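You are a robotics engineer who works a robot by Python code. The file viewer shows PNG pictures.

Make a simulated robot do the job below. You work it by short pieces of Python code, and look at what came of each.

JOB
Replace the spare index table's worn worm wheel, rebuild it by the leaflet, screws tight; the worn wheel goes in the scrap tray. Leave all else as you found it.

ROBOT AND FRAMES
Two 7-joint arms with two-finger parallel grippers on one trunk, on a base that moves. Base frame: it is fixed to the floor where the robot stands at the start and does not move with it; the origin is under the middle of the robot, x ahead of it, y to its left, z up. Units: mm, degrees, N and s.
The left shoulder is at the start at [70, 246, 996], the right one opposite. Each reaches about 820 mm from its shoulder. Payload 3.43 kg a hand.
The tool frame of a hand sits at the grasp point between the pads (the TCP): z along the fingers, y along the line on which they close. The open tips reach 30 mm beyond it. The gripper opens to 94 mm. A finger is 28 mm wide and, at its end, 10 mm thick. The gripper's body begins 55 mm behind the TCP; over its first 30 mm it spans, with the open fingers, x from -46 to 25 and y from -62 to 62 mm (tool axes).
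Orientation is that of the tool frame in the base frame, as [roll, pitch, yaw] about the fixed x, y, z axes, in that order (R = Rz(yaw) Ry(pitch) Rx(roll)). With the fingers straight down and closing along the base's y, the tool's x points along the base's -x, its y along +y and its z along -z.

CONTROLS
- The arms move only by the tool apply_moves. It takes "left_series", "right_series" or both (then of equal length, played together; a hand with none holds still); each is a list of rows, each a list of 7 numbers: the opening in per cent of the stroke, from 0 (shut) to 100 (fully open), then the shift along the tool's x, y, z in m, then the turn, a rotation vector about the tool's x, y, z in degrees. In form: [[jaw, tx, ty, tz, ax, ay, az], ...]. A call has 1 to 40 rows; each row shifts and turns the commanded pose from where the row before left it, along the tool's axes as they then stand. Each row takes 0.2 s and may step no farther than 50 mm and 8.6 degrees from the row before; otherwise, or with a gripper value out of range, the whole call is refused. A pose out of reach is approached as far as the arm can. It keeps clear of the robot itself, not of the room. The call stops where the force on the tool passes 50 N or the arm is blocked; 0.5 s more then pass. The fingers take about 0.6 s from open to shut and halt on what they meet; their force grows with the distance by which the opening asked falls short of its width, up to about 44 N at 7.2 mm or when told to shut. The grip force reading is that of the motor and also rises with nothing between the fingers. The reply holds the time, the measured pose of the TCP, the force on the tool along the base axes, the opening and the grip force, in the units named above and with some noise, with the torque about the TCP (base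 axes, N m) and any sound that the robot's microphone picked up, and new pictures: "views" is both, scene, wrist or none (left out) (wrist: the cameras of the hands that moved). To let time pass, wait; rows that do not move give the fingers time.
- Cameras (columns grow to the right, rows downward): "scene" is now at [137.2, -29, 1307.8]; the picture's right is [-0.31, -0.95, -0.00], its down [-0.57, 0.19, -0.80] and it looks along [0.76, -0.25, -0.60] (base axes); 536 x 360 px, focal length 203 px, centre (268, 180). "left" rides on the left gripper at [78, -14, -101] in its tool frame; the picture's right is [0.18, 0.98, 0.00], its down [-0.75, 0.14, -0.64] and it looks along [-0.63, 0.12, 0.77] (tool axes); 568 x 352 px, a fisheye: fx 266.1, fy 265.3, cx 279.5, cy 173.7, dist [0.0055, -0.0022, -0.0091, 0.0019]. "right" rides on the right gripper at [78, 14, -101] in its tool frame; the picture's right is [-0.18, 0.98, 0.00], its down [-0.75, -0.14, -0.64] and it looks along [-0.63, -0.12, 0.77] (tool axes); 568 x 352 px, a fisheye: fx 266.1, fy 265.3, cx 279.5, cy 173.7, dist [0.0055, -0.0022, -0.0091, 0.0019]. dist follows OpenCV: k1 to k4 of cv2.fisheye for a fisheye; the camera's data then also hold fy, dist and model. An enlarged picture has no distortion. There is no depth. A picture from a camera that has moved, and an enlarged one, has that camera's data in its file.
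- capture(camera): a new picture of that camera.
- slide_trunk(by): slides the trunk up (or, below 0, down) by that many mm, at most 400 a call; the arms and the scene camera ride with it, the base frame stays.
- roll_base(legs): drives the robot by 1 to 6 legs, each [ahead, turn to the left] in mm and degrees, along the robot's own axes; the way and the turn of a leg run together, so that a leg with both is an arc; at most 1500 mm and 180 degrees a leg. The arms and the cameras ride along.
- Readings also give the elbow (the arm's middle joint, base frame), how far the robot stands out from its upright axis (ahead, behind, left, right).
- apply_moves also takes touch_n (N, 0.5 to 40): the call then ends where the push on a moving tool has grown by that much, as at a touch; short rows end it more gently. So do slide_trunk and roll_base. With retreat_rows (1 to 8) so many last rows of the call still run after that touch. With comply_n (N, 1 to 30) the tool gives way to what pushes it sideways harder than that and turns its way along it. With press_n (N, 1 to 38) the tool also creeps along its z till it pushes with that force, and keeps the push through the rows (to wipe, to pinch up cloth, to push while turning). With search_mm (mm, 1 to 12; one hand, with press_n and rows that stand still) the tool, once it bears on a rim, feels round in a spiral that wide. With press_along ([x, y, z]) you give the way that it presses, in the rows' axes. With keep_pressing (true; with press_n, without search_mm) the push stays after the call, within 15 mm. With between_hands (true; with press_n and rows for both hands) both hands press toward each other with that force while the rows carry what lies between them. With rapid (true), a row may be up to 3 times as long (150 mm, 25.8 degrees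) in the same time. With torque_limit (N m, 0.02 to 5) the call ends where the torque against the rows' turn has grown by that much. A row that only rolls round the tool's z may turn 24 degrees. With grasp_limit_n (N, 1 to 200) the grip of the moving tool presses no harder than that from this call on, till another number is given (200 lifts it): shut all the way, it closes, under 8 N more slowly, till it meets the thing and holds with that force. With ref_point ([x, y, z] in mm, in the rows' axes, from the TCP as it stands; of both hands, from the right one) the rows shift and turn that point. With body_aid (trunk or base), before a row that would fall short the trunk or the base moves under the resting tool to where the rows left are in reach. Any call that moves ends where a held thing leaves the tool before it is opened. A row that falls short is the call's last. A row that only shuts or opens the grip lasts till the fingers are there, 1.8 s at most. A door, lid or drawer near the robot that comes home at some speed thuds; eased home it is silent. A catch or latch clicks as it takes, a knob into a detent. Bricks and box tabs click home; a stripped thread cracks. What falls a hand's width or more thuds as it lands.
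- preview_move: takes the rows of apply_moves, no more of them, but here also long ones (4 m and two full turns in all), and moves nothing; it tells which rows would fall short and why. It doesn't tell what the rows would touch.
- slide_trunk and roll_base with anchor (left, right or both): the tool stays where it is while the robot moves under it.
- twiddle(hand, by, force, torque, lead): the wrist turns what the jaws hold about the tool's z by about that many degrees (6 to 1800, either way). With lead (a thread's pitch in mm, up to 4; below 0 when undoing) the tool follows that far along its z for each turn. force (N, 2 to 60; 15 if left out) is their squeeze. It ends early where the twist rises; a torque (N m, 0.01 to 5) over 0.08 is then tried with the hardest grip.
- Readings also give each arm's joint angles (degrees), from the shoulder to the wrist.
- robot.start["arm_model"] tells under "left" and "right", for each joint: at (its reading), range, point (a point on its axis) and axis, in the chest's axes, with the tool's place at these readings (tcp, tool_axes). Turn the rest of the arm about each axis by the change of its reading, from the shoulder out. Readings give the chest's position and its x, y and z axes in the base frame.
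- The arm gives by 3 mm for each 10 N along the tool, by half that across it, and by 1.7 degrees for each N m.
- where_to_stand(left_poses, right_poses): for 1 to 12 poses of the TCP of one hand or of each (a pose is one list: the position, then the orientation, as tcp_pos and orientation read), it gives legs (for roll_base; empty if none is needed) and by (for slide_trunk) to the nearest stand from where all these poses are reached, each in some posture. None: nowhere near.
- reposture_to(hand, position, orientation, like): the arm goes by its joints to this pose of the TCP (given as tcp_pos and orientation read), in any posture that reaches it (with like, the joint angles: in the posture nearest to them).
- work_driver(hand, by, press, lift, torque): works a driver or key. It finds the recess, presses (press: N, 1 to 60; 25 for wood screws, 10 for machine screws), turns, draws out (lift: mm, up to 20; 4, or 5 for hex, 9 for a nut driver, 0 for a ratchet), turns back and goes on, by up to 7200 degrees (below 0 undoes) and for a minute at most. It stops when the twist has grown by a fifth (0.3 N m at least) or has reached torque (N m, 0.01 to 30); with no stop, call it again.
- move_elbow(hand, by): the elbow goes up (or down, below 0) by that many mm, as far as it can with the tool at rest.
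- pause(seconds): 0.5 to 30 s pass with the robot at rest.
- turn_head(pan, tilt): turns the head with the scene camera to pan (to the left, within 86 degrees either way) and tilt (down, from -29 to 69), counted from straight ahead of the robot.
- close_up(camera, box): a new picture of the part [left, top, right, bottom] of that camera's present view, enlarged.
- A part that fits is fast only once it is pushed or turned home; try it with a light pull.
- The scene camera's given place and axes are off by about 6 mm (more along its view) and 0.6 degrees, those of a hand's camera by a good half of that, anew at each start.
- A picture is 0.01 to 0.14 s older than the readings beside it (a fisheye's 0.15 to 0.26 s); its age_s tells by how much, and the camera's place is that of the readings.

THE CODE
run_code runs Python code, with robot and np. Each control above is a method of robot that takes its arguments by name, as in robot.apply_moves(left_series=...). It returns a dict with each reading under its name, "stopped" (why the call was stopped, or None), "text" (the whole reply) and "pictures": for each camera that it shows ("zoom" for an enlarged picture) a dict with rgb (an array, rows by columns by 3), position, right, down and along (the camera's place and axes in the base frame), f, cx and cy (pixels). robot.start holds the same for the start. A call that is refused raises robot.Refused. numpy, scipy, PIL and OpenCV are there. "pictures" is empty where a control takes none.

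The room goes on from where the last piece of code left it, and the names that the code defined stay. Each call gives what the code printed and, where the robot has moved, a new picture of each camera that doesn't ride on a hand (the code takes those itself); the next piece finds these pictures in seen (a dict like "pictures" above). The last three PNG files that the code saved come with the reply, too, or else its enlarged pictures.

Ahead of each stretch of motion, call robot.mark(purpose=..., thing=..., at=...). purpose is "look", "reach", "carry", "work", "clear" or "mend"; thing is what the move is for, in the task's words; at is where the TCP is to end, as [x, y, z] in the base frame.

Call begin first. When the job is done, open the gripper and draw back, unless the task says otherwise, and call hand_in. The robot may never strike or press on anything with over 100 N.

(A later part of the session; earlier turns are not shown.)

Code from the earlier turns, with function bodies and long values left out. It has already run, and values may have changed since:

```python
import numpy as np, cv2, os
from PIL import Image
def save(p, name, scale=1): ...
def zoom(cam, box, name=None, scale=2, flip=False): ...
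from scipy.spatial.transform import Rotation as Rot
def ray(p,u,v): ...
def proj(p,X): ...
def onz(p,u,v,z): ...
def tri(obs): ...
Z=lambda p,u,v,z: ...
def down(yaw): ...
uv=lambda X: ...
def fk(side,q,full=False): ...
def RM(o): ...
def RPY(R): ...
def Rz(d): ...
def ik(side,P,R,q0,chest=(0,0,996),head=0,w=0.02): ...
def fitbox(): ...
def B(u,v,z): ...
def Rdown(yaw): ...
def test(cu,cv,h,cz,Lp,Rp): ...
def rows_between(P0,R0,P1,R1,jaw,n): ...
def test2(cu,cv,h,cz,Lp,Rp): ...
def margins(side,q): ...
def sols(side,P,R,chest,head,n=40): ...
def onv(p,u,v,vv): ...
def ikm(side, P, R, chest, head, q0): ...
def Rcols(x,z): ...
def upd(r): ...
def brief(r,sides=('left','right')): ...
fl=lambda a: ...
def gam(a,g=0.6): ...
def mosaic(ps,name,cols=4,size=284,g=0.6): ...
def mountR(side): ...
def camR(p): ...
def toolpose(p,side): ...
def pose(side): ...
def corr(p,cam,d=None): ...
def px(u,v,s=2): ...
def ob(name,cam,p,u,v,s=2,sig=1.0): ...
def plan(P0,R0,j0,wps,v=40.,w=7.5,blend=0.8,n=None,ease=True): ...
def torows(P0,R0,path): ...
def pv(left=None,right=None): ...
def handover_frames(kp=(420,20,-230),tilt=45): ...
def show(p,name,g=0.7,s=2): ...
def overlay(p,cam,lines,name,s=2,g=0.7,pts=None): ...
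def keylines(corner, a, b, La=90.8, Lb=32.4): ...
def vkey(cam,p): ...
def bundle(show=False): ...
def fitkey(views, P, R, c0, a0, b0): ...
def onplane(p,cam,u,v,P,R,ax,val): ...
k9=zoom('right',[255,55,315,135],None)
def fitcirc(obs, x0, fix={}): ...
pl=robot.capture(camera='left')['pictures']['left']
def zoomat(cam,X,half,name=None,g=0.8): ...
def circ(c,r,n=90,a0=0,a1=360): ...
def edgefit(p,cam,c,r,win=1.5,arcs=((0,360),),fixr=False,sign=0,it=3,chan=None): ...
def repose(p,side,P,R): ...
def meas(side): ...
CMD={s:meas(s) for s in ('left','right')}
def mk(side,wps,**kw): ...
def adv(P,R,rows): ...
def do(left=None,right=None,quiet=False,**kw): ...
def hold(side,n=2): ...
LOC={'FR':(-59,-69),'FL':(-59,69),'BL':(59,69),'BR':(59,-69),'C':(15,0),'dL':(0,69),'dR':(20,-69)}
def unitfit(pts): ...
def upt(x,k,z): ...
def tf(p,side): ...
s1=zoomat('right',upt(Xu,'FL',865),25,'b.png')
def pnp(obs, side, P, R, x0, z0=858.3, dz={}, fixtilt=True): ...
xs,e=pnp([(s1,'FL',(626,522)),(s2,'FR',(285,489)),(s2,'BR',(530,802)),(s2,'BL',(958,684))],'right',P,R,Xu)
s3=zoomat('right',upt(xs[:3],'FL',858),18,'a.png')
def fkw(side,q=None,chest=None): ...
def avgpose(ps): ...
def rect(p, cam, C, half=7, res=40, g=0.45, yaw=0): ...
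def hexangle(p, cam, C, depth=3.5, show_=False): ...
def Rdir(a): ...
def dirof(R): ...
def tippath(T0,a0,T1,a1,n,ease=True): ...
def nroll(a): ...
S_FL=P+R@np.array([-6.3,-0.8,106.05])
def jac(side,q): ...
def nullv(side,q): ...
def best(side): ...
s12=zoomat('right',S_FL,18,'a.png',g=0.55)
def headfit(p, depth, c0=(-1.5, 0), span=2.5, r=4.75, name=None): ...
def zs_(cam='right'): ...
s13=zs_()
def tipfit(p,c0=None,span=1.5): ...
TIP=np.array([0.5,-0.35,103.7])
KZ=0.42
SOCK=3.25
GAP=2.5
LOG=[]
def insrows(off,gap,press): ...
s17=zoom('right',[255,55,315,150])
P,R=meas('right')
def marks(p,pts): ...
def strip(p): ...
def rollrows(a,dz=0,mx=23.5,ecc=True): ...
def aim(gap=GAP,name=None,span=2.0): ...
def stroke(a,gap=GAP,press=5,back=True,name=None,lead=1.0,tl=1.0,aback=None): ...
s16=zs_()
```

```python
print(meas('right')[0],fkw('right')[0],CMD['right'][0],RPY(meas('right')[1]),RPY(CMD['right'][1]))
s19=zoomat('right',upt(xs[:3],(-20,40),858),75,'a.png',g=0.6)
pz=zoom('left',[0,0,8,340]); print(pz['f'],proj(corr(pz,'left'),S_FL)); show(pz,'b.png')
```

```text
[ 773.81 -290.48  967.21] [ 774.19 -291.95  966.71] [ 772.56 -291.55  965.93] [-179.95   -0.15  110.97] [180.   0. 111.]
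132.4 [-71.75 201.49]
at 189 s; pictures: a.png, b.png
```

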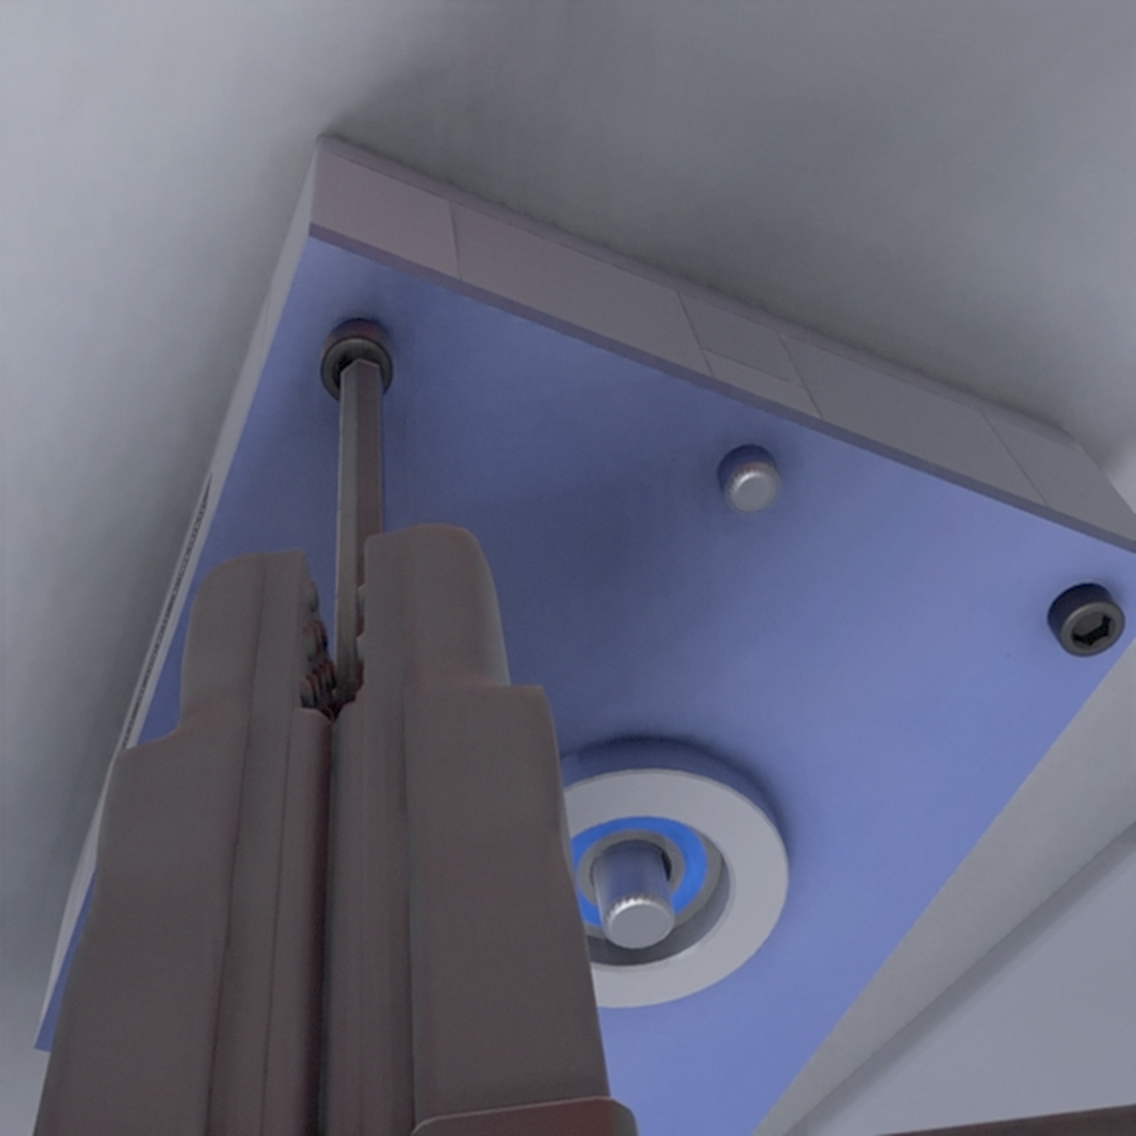

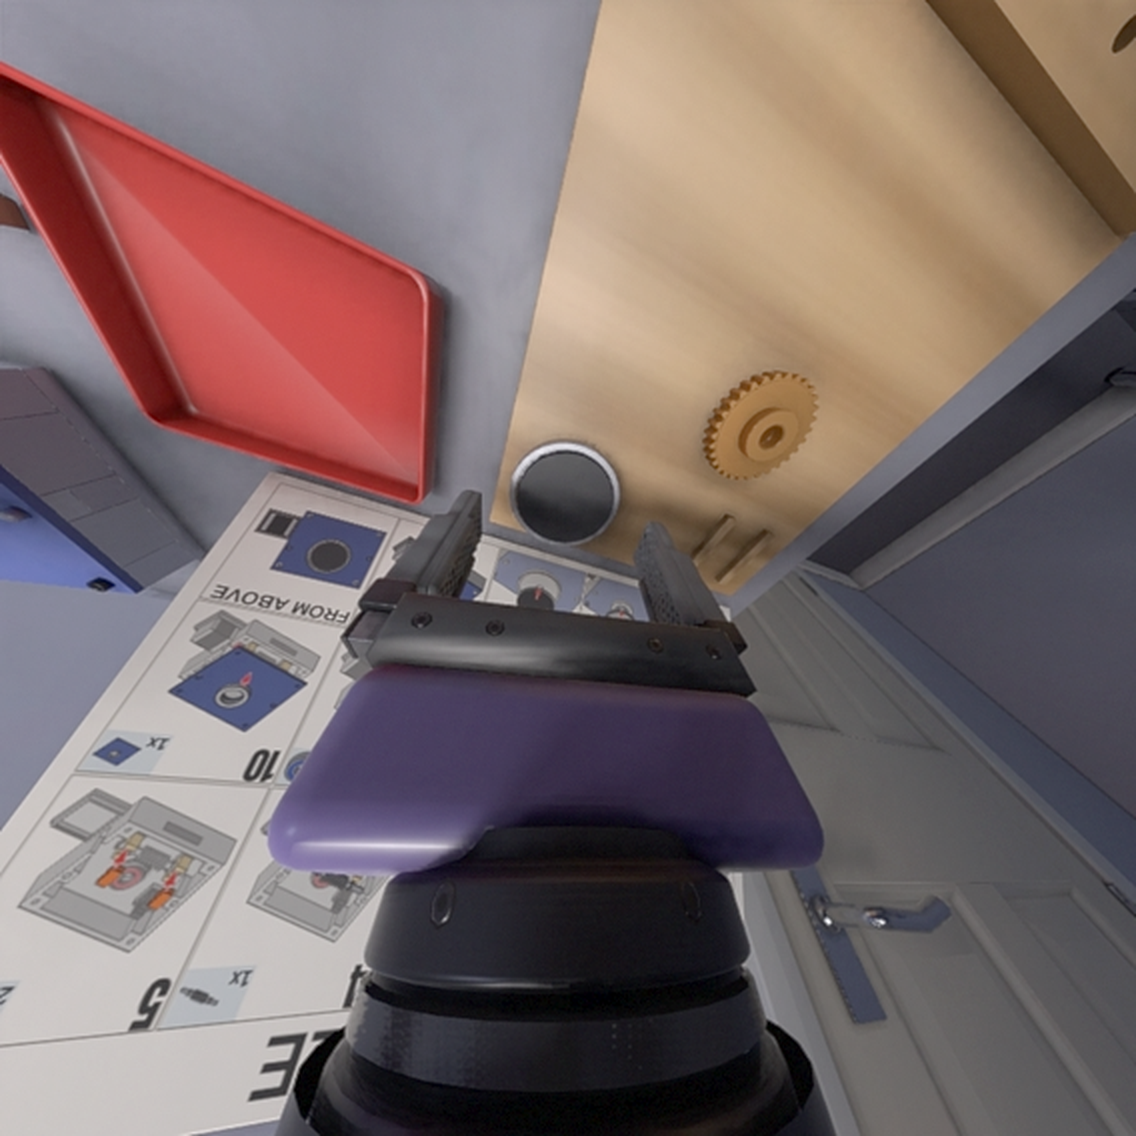

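```python
P,R=CMD['left']; CMD['left']=meas('left'); P,R=CMD['left']
Pv=B(765,250,885); Rv=Rdown(-85)
robot.mark(purpose='look',thing='screws',at=fl(Pv))
rows=mk('left',[(Pv,Rv,100)])
if pv(left=rows): r=do(left=rows)
v1=zoomat('left',S_FL,22,'a.png',g=0.6); v2=zoomat('left',upt(xs[:3],(0,0),858),110,'b.png')
```

```text
preview 12 rows: every row is in reach
t=191.3 stopped=None
 left: P=[804.6, -26.2, 886.0] O=[-179.9, -0.1, 95.0] F=[0.2, -0.1, 0.0] T=[0.02, -0.01, 0.0] w=93.7 gf=0.0 q=[82.4, 67.3, 67.4, 136.1, -89.2, -85.8, 37.8]
 {"left joints allow a turn about the tool's z of": [210.0, -130.0], 'robot x, y, heading': [421.9, -83.3, -24.9], 'chest position': [426.2, -80.6, 1218.1]}
   left cmd [804.4 -26.7 885. ] [180.   0.  95.] meas-cmd [0.2 1.1 0.8] [ 0.11  0.06 -0.09]
at 191 s; pictures: scene, a.png, b.png
```

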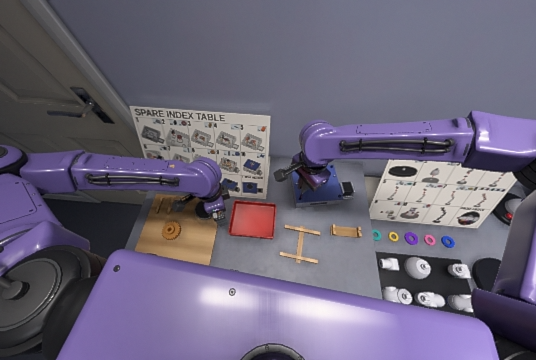

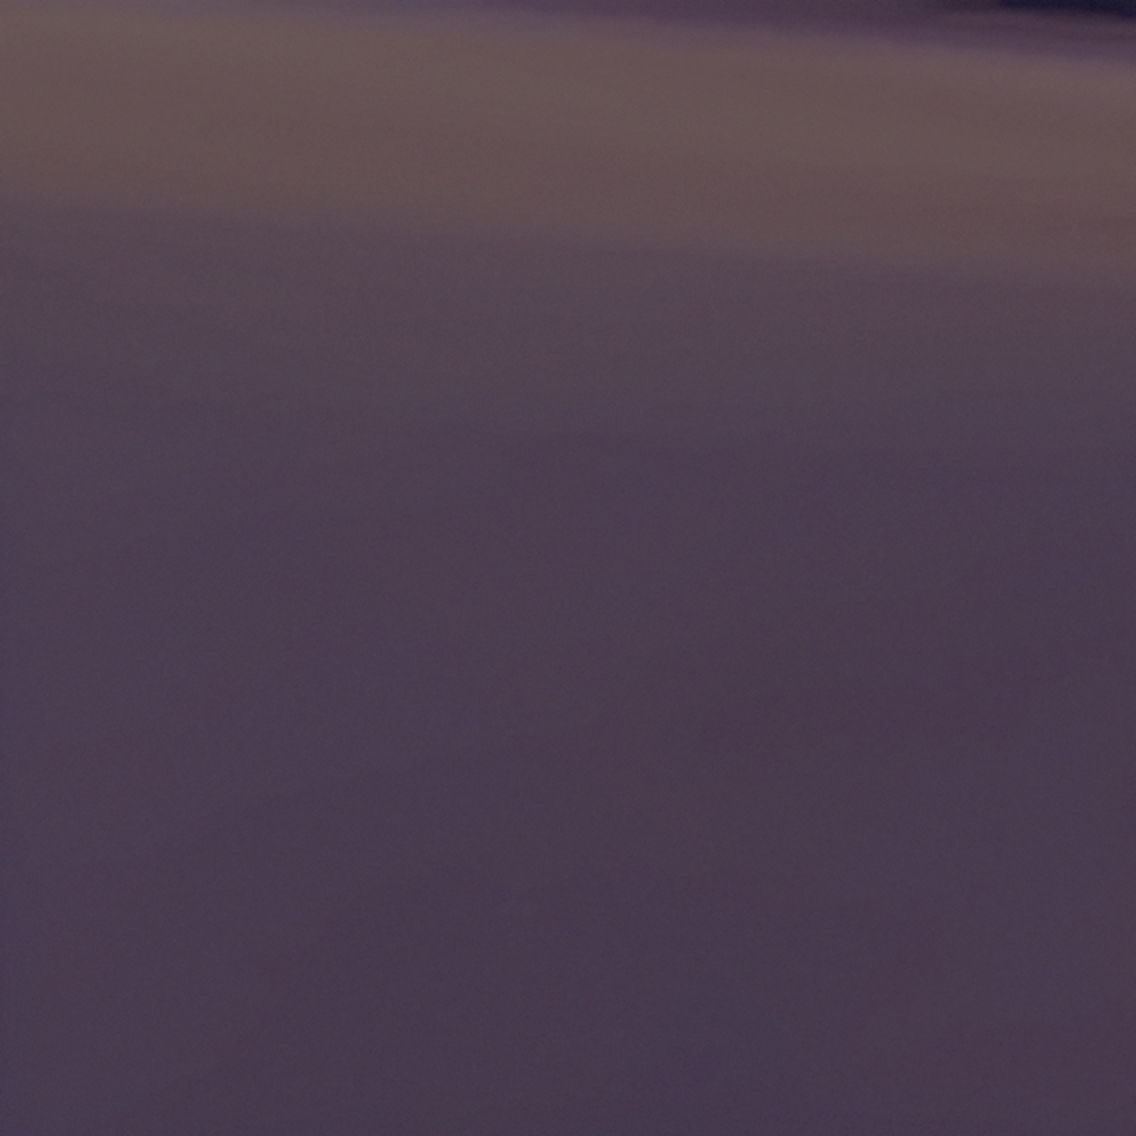

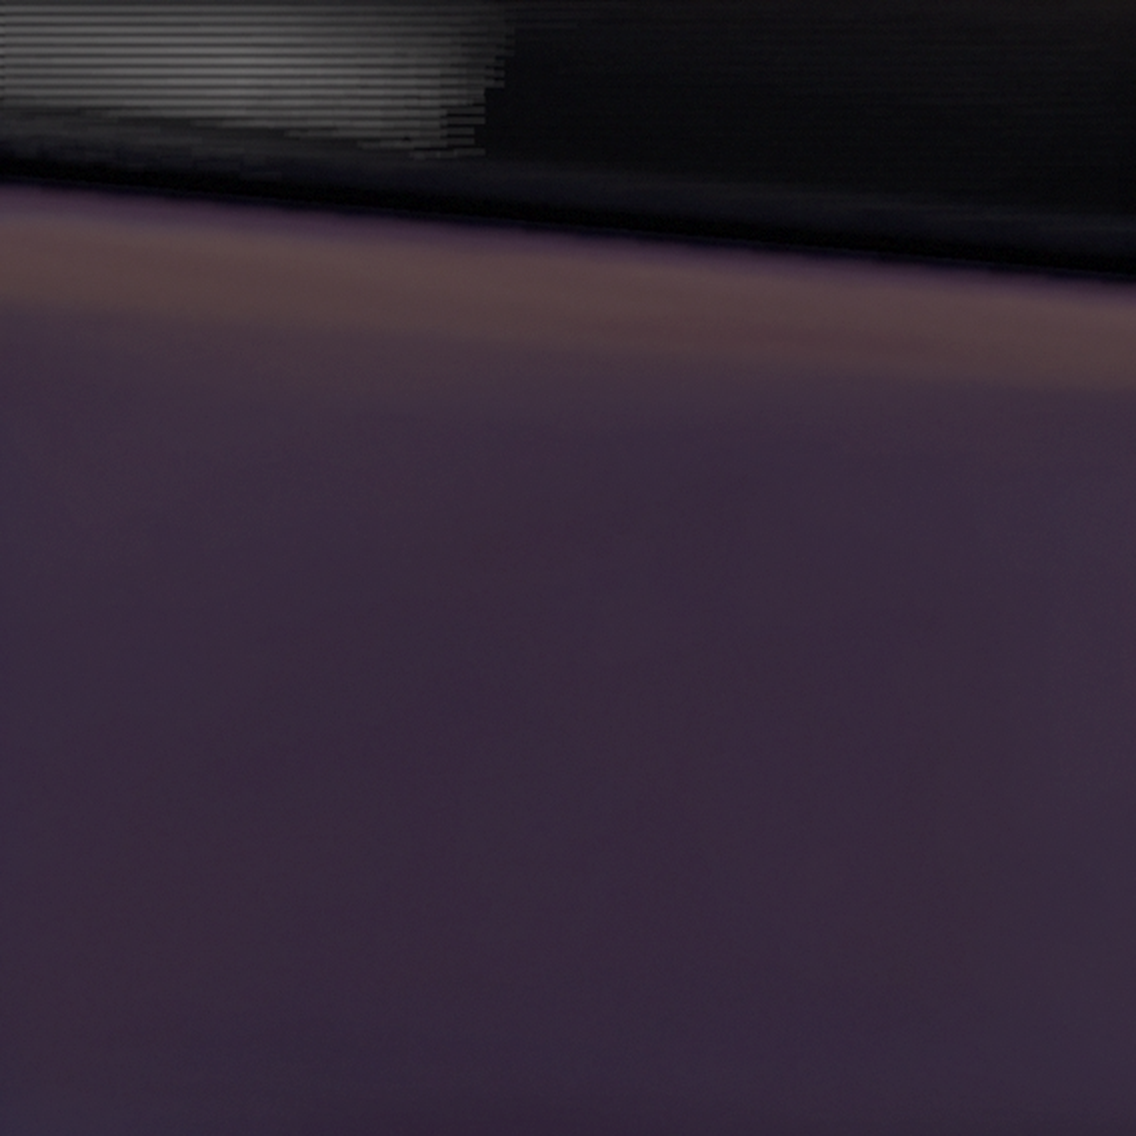

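```python
bodyL=np.array([(82,352),(82,325),(108,262),(92,232),(100,190),(118,180),(150,122),(183,98),(199,100),(198,150),(180,203),(360,228),(342,160),(358,127),(378,135),(418,218),(436,225),(440,280),(452,300),(456,352)],np.int32)
def visL(P,R,X):
    pc=repose(pl,'left',P,R); q=proj(corr(pc,'left'),X); d=-cv2.pointPolygonTest(bodyL,(float(q[0]),float(q[1])),True)
    return q.round(),round(min(d,q[0],568-q[0],q[1],352-q[1],283-np.hypot(q[0]-279.5,q[1]-173.7)))
for yaw in (-20,-30,-40,-50):
    print(yaw,[visL(Pv,Rdown(yaw),upt(xs[:3],k,858)) for k in ('FL','BL','FR','BR')])
for t in (25,35):
    Rt=Rdown(-90)@Rot.from_euler('y',-t,degrees=True).as_matrix(); print(t,Rt[:,2],[visL(Pv,Rt,upt(xs[:3],k,858)) for k in ('FL','BL','FR','BR')])
```

```text
-20 [(array([  8., 161.]), 8), (array([ 58., 238.]), 34), (array([-33., 163.]), -33), (array([  6., 225.]), 5)]
-30 [(array([ 31., 195.]), 31), (array([ 90., 261.]), 16), (array([ -8., 203.]), -8), (array([ 39., 256.]), 28)]
-40 [(array([ 57., 224.]), 36), (array([123., 280.]), -20), (array([ 22., 236.]), 18), (array([ 74., 281.]), 24)]
-50 [(array([ 87., 248.]), 13), (array([157., 295.]), -57), (array([ 55., 264.]), 41), (array([111., 301.]), -18)]
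25 [ 0.   -0.42 -0.91] [(array([227., 225.]), -15), (array([301., 237.]), -17), (array([216., 239.]), -31), (array([274., 248.]), -32)]
35 [-0.   -0.57 -0.82] [(array([231., 194.]), 16), (array([304., 206.]), 14), (array([221., 204.]), 4), (array([277., 213.]), 4)]
at 191 s; pictures: none, as the robot has not moved
```

```python
Rv=Rdown(-92)@Rot.from_euler('y',-42,degrees=True).as_matrix(); Pv=B(765,215,880)
print([visL(Pv,Rv,upt(xs[:3],k,858)) for k in ('FL','BL','FR','BR')])
rows=mk('left',[(Pv,Rv,100)])
if pv(left=rows): r=do(left=rows); print(r['left_elbow'])
v1=zoomat('left',S_FL,22,'a.png',g=0.6); v2=zoomat('left',upt(xs[:3],(0,0),858),110,'b.png')
```

```text
[(array([248., 175.]), 37), (array([326., 187.]), 23), (array([236., 183.]), 28), (array([295., 192.]), 27)]
preview 8 rows: every row is in reach
t=193.4 stopped=None
 left: P=[793.9, -58.9, 881.1] O=[-179.5, 42.0, 88.1] F=[0.1, 0.1, 0.4] T=[0.02, -0.01, -0.04] w=93.7 gf=0.0 q=[72.8, 85.2, 63.1, 136.7, -107.1, -24.7, -10.2]
 {"left joints allow a turn about the tool's z of": [160.0, -180.0], 'robot x, y, heading': [421.9, -83.3, -24.9], 'chest position': [426.2, -80.6, 1218.1]}
   left cmd [792.4 -59.6 880. ] [180.  42.  88.] meas-cmd [1.1 0.4 1.1] [ 0.05  0.3  -0.18] 
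[754.7, 354.7, 1191.9]
at 193 s; pictures: scene, a.png, b.png
```

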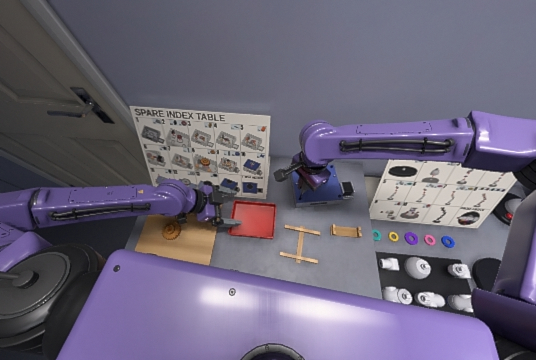

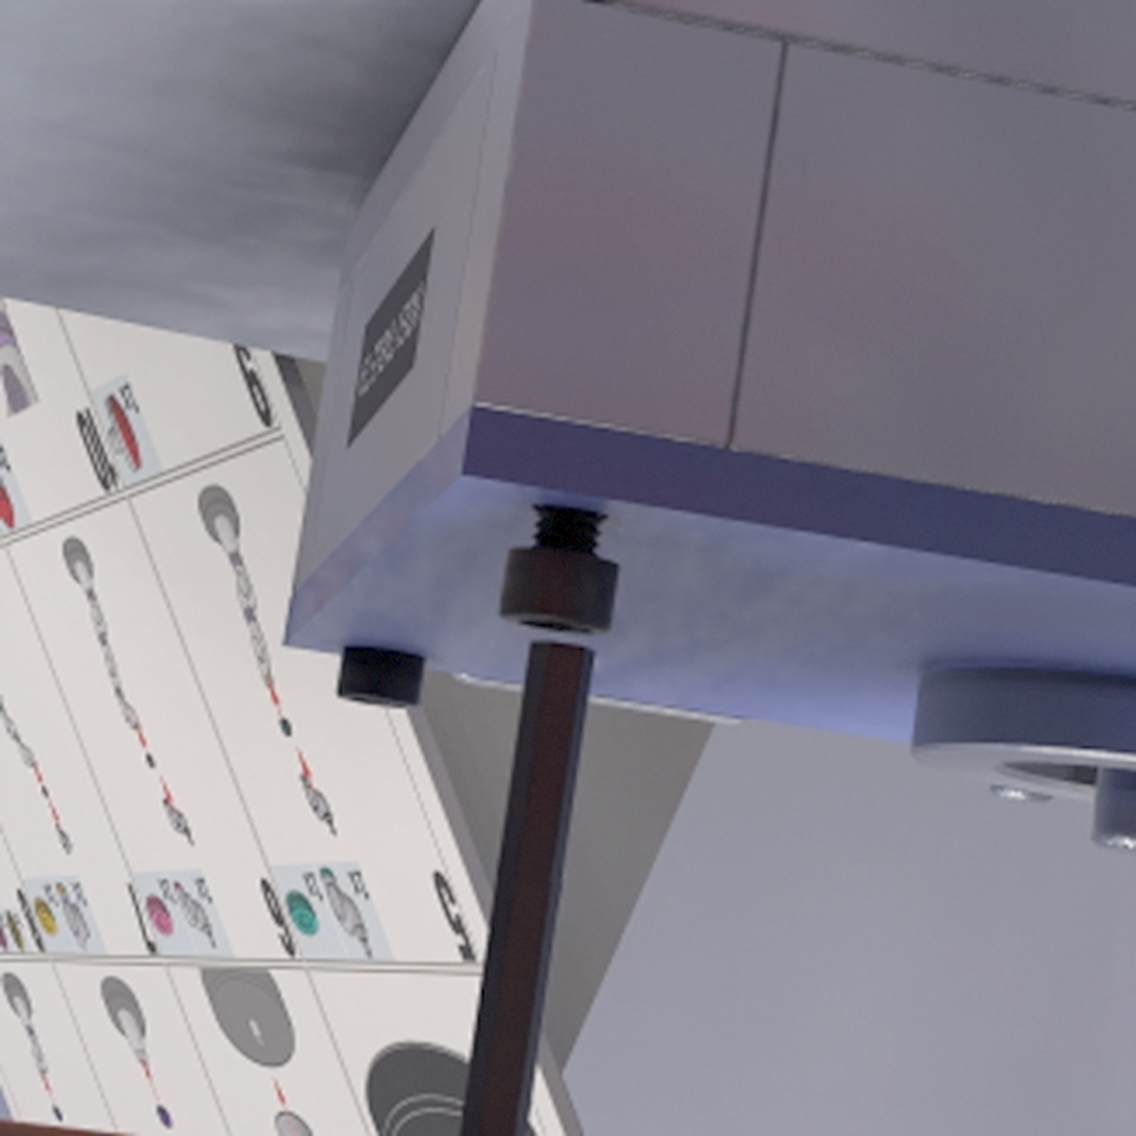

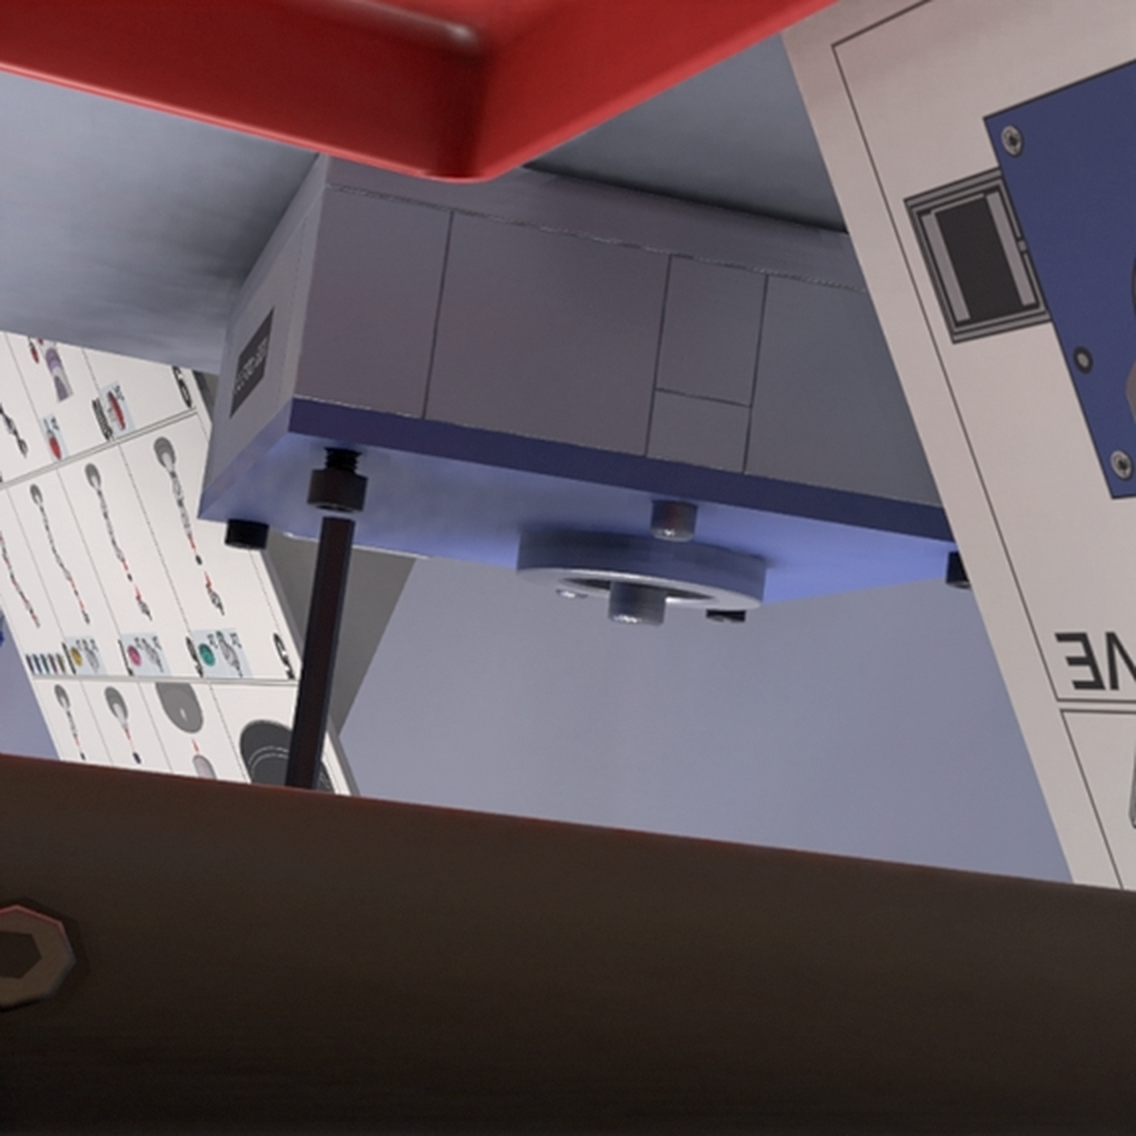

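```python
Pm,Rm=meas('right'); CMD['right']=((Pm+fkw('right')[0])/2*0.7+CMD['right'][0]*0.3,CMD['right'][1])
P,R=CMD['right']; TIP[:2]=[-1.0,-0.7]
T=P+R@TIP; ZH=T[2]-1.7-3.75
SFL=np.array([T[0],T[1],ZH])+R@np.array([-0.2+0.3,-0.7,0])
YAW=-10.0
def spos(k): return SFL+Rz(YAW)@np.r_[np.array(LOC[k])-LOC['FL'],0]
print(SFL,{k:uv(spos(k)) for k in ('FR','BL','BR')})
def goto_screw(k,a,h=14,rise=0,via=None):
    Rs=Rdir(a); P,R=CMD['right']; tgt=spos(k)+[0,0,h+rise]-Rs@TIP; up=P.copy(); up[2]=ZH+TIP[2]+22
    mid=tgt.copy(); mid[2]=max(up[2],tgt[2])
    robot.mark(purpose='reach',thing={'F':'front','B':'back'}[k[0]]+{'L':' left','R':' right'}[k[1]]+' screw',at=fl(tgt))
    rows=mk('right',[(up,R,0,14),(mid,Rs,0,36),(tgt,Rs,0,10)],blend=0.6)
    if pv(right=rows): return do(right=rows)
def look_socket(h,name='a.png'):
    p=zoom('right',[262,52,302,96]); off,sc=headfit(p,TIP[2]+h,c0=(-TIP[0],TIP[1]),span=3.5,name=name)
    P,R=CMD['right']; C=P+R@np.array([TIP[0]+off[0]+0.2,TIP[1]+off[1],TIP[2]+h]); ha=hexangle(repose(p,'right',P,R),'right',C)
    print('off',off,sc,'hex',ha,'tip',tipfit(p)); Image.fromarray(rect(repose(p,'right',P,R),'right',C)).save('b.png')
    return C,ha[1]
r=goto_screw('FR',105,h=18); C,ha=look_socket(18)
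v1=zoomat('left',spos('FR')+[0,0,5],22,'c.png',g=0.6)
```

```text
[ 772.72 -291.87  858.01] {'FR': array([ 849.91, -145.88,  858.01]), 'BL': array([942.15,  10.51, 858.01]), 'BR': array([ 966.12, -125.39,  858.01])}
preview 7 rows: every row is in reach
t=195.2 stopped=None
 right: P=[747.5, -427.5, 979.8] O=[179.8, -0.2, 105.1] F=[-0.3, 0.1, -0.3] T=[-0.06, -0.01, 0.04] w=4.3 gf=44.3 q=[108.7, 50.4, 61.2, 117.5, -60.9, -85.3, 138.2]
 {"right joints allow a turn about the tool's z of": [120.0, -320.0], 'robot x, y, heading': [421.9, -83.3, -24.9], 'chest position': [425.7, -82.1, 1218.9]}
   right cmd [ 749.2 -426.6  979.7] [180.   0. 105.] meas-cmd [-1.4 -0.5  0.3] [ 0.23 -0.18  0.17] 
off [0.35 0.9 ] 5.58 hex (np.float64(4.950268365659325), np.float64(48.0), np.float64(3.75), 2.55) tip (array([-1.3 , -0.36]), np.float64(3.85))
at 195 s; pictures: scene, a.png, b.png, c.png
```

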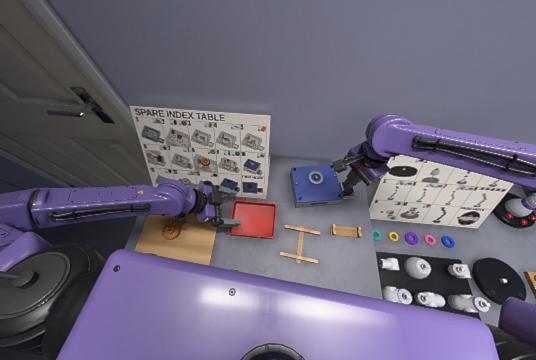

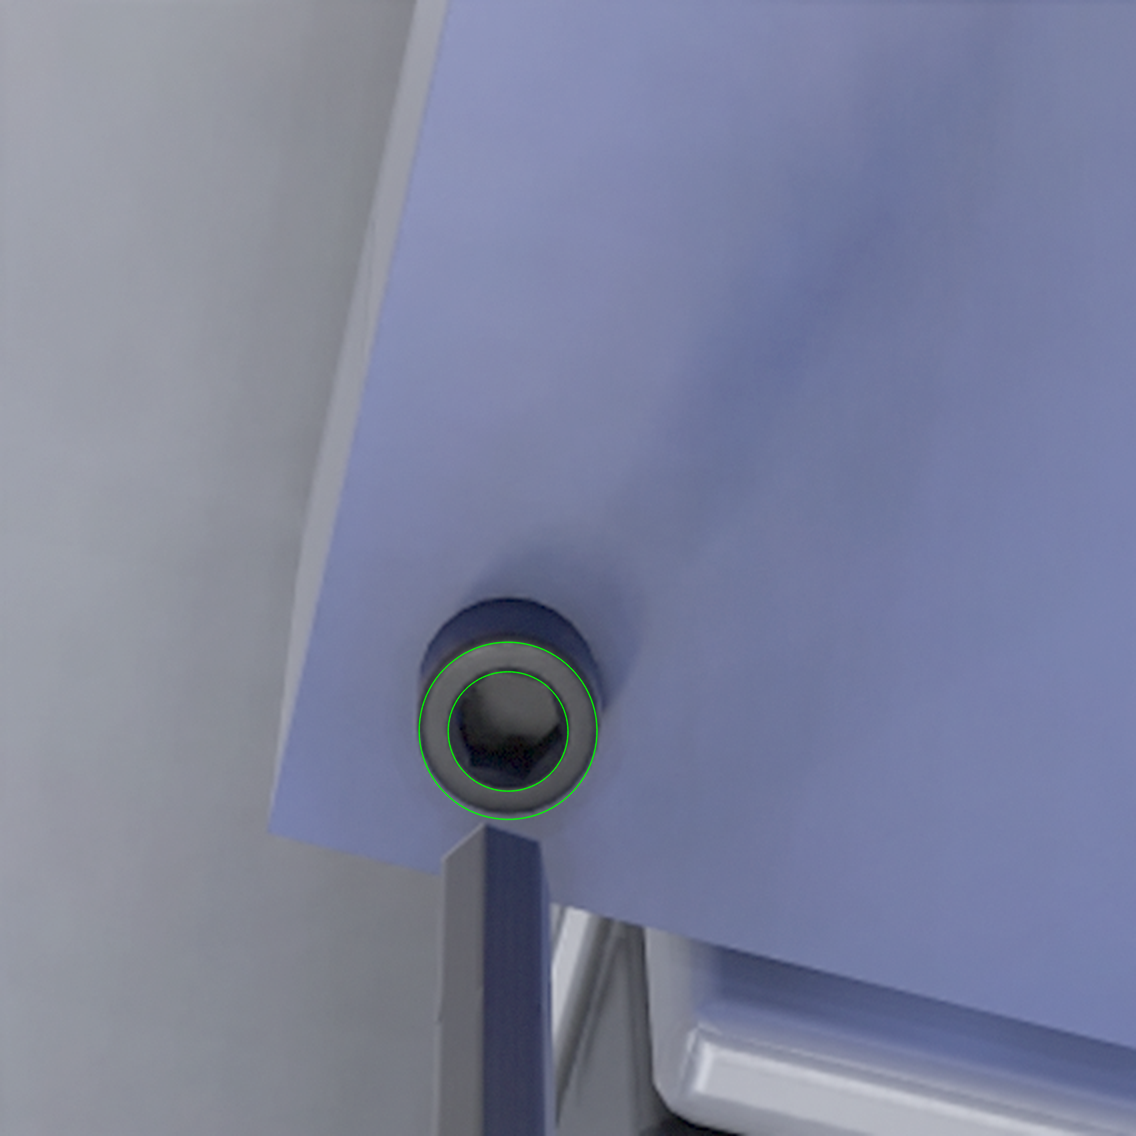

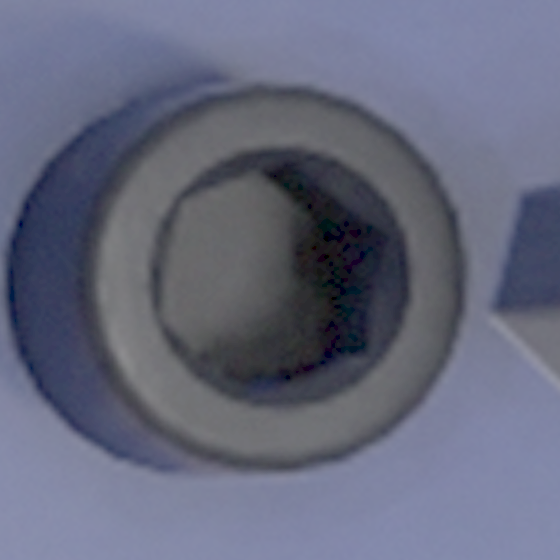

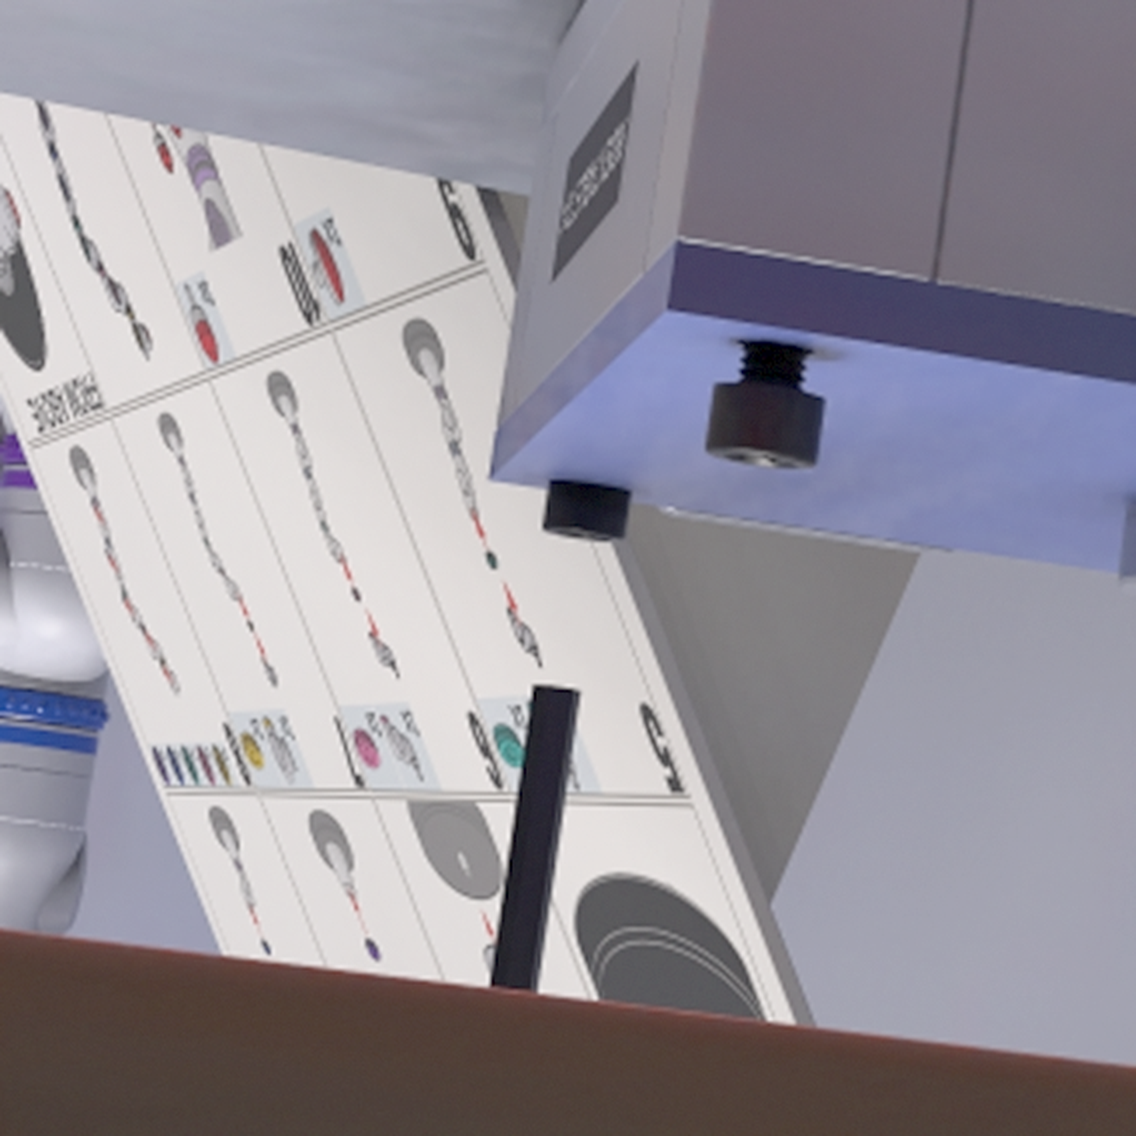

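```python
TIP[:2]=[-1.2,-0.45]
def hover(C,a,gap=GAP):
    Rs=Rdir(a); return do(right=mk('right',[(np.array(C)+[0,0,gap]-Rs@TIP,Rs,0,7)],ease=False),quiet=True)
C[2]-=0.4; r=hover(C,111)
robot.mark(purpose='work',thing='front right screw',at=fl(CMD['right'][0]-[0,0,6]))
off,sc=aim(); print(off,sc,TIP)
r=do(right=insrows(off*0.9,GAP,7)+hold('right'))
print(headfit(zs_(),TIP[2]-SOCK,c0=(-TIP[0],TIP[1]),span=1.75))
if r['right_mean force'][2]<11:
    r=do(right=[[0,0,0,0,0,0,-1.5]]*10,torque_limit=0.15)
```

```text
[0.2  0.05] 5.35 [ -1.2   -0.57 103.7 ]
t=197.5 stopped=None
 right: P=[749.0, -427.8, 958.4] O=[179.9, 0.0, 111.1] F=[-0.9, -1.2, 8.2] T=[-0.02, 0.07, -0.01] w=4.3 gf=44.2 q=[106.0, 49.2, 60.4, 116.5, -64.4, -82.7, 132.2]
 {"right joints allow a turn about the tool's z of": [120.0, -310.0], 'robot x, y, heading': [421.9, -83.3, -24.9], 'chest position': [424.9, -80.4, 1217.6]}{'left_mean force': [0.09, 0.21, -0.12], 'right_mean force': [0.17, -0.73, 7.0]}
   right cmd [ 749.5 -425.5  955.1] [-180.    0.  111.] meas-cmd [-0.4 -0.8  3.6] [ 0.08 -0.11  0.  ] 
(array([-0.3,  0.1]), np.float64(5.13))
t=199.9 stopped=None
 right: P=[749.1, -426.5, 959.4] O=[-179.9, 0.2, 125.7] F=[0.4, -1.4, 8.8] T=[-0.07, 0.07, -0.01] w=4.3 gf=43.8 q=[105.3, 49.4, 61.7, 116.5, -64.2, -84.2, 118.2]
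 {"right joints allow a turn about the tool's z of": [140.0, -300.0], 'robot x, y, heading': [421.9, -83.3, -24.9], 'chest position': [425.1, -80.7, 1215.2]}
   right cmd [ 749.5 -425.5  955.1] [180.   0. 126.] meas-cmd [-0.7 -0.4  4. ] [-0.17 -0.03 -0.29]
at 200 s; pictures: scene, 444_zoom.png, 447_zoom.png
```

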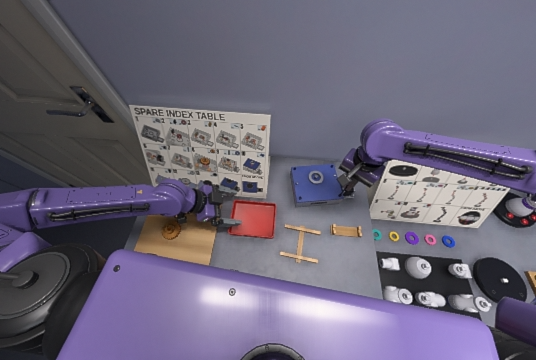

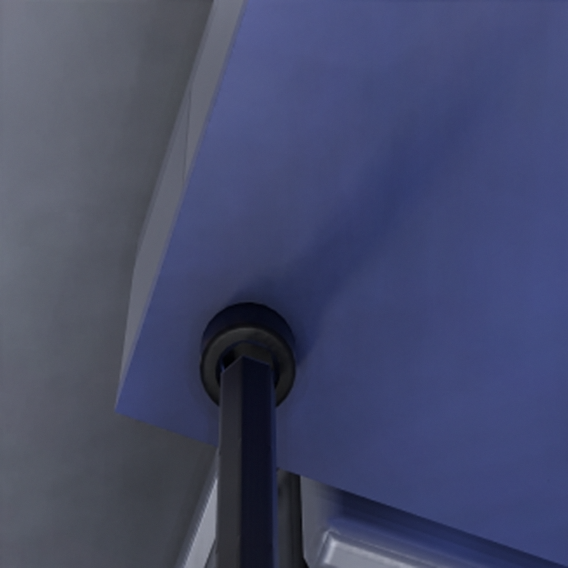

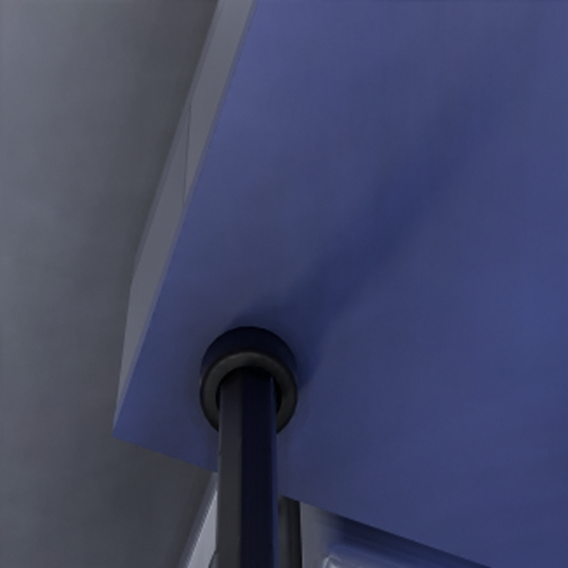

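```python
def back(a,F,extra=0):
    up=F*KZ+SOCK+GAP+extra
    return do(right=[[0,0,0,float(-up/2000),0,0,0]]*2+rollrows(-a),quiet=True)
def sideview(k,half=14): return zoomat('left',spos(k)+[0,0,2],half)
def siderect(p,k,res=24,g=0.6):
    pc=corr(p,'left'); C=spos(k); d=C-pc['position']; d[2]=0; d/=np.linalg.norm(d); e=np.cross(d,[0,0,1.])
    a=np.arange(-9,9,1/res); z=np.arange(12,-10,-1/res); A,Zz=np.meshgrid(a,z)
    X=C+A.ravel()[:,None]*e+Zz.ravel()[:,None]*np.array([0,0,1.]); q=proj(pc,X).astype(np.float32).reshape(*A.shape,2)
    im=gam(cv2.remap(p['rgb'],q[...,0],q[...,1],cv2.INTER_CUBIC),g)
    for zz in range(-10,12): cv2.line(im,(0,int((12-zz)*res)),(22 if zz%2==0 else 10,int((12-zz)*res)),(0,255,0),1); 
    for zz in range(-8,12,2): cv2.putText(im,str(zz),(24,int((12-zz)*res)+4),0,0.4,(0,255,0),1)
    return im
ims=[siderect(sideview('FR'),'FR')]
r=do(right=rollrows(285,dz=1.6)+hold('right'),quiet=True,torque_limit=1.0); F=r['right_mean force'][2]; print(r['right_mean force'],r['right_joint angles'],r['stopped'])
back(300,F)
for i in range(4):
    if stroke(300) is None: break
    ims.append(siderect(sideview('FR'),'FR'))
ims.append(siderect(sideview('FL'),'FL'))
Image.fromarray(np.vstack([np.hstack(ims[:3]),np.hstack((ims[3:]+[ims[0]*0]*3)[:3])])).save('a.png')
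```

```text
[-1.25, -1.07, 6.76] [79.6, 53.3, 90.4, 116.3, -66.7, -103.9, -159.5] None
t=211.1 tip=[-1.25 -0.6 ] aim=[-0.25 -0.4 ] F=[-0.21 -0.29  3.48] Tz=0.02 floor=959.75 zread=960.3 in=[-0.3   0.05] w=4.3 q7=-160.8 el=1184.8  []
t=218.9 tip=[-1.2  -0.53] aim=[-0.55 -0.3 ] F=[-0.62  0.18  5.38] Tz=-0.02 floor=960.75 zread=960.5 in=[-0.35 -0.  ] w=4.3 q7=-160.8 el=1186.9  []
t=226.7 tip=[-1.18 -0.48] aim=[ 0.1 -0. ] F=[-0.32  0.34  3.02] Tz=0.0 floor=960.75 zread=961.7 in=[-0.4  -0.05] w=4.3 q7=-161.2 el=1186.9  []
t=234.6 tip=[-1.21 -0.46] aim=[-0.65 -0.6 ] F=[-0.21  0.14  5.57] Tz=0.01 floor=961.82 zread=962.7 in=[-0.45 -0.2 ] w=4.3 q7=-161.3 el=1189.7  []
at 238 s; pictures: scene, a.png
```

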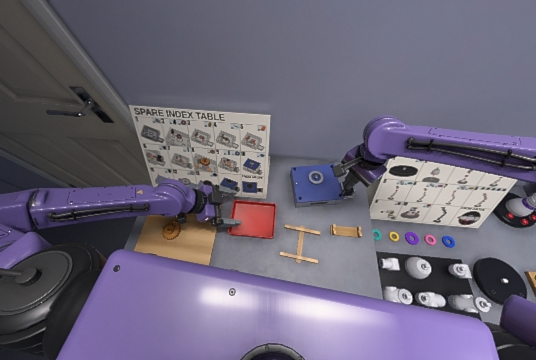

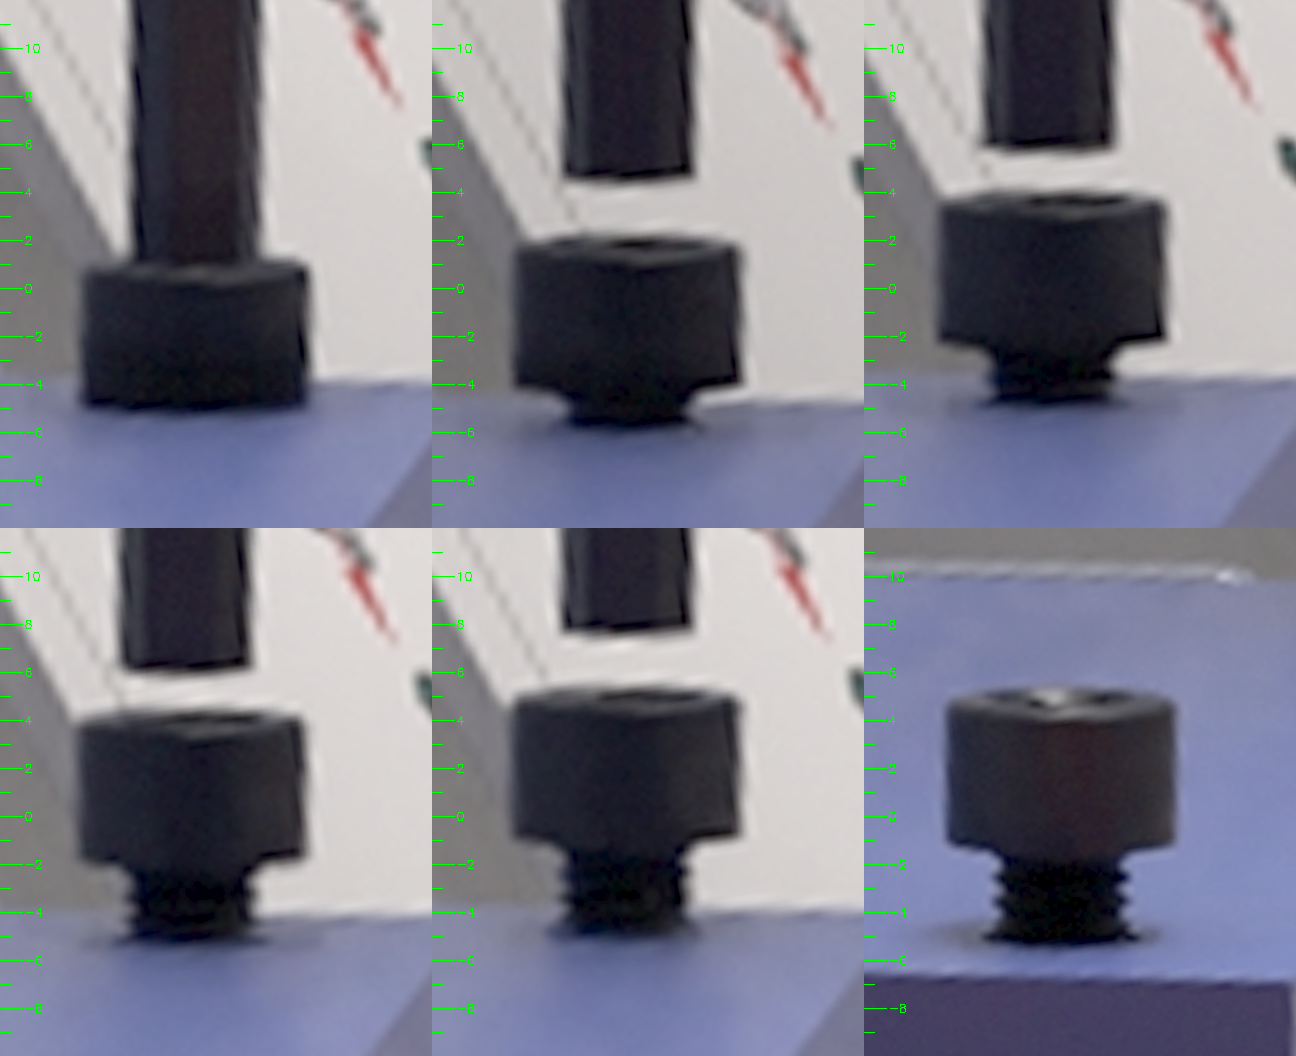

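```python
off,sc=aim(); ims=[]
r=do(right=insrows(off*0.9,GAP,5)+rollrows(100,dz=0.1),quiet=True,torque_limit=1.0); print(r['right_ft_force']); ims.append(siderect(sideview('FR'),'FR'))
for i in range(2):
    r=do(right=rollrows(100,dz=0.1),quiet=True,torque_limit=1.0); print(r['right_ft_force'],r['text'][-120:]); ims.append(siderect(sideview('FR'),'FR'))
Image.fromarray(np.hstack(ims)).save('a.png')
```

```text
[0.4, 0.8, 3.7]
[0.0, 1.3, 4.1] 
chest axes: [[0.9079, -0.4192, 0.0005], [0.4192, 0.9079, -0.0004], [-0.0003, 0.0006, 1.0]]
head pan, tilt: [10.1, 62.1]
[0.1, -0.6, 3.8] 
chest axes: [[0.9079, -0.4192, 0.0003], [0.4192, 0.9079, -0.0002], [-0.0002, 0.0003, 1.0]]
head pan, tilt: [10.1, 62.1]
at 244 s; pictures: scene, a.png
```

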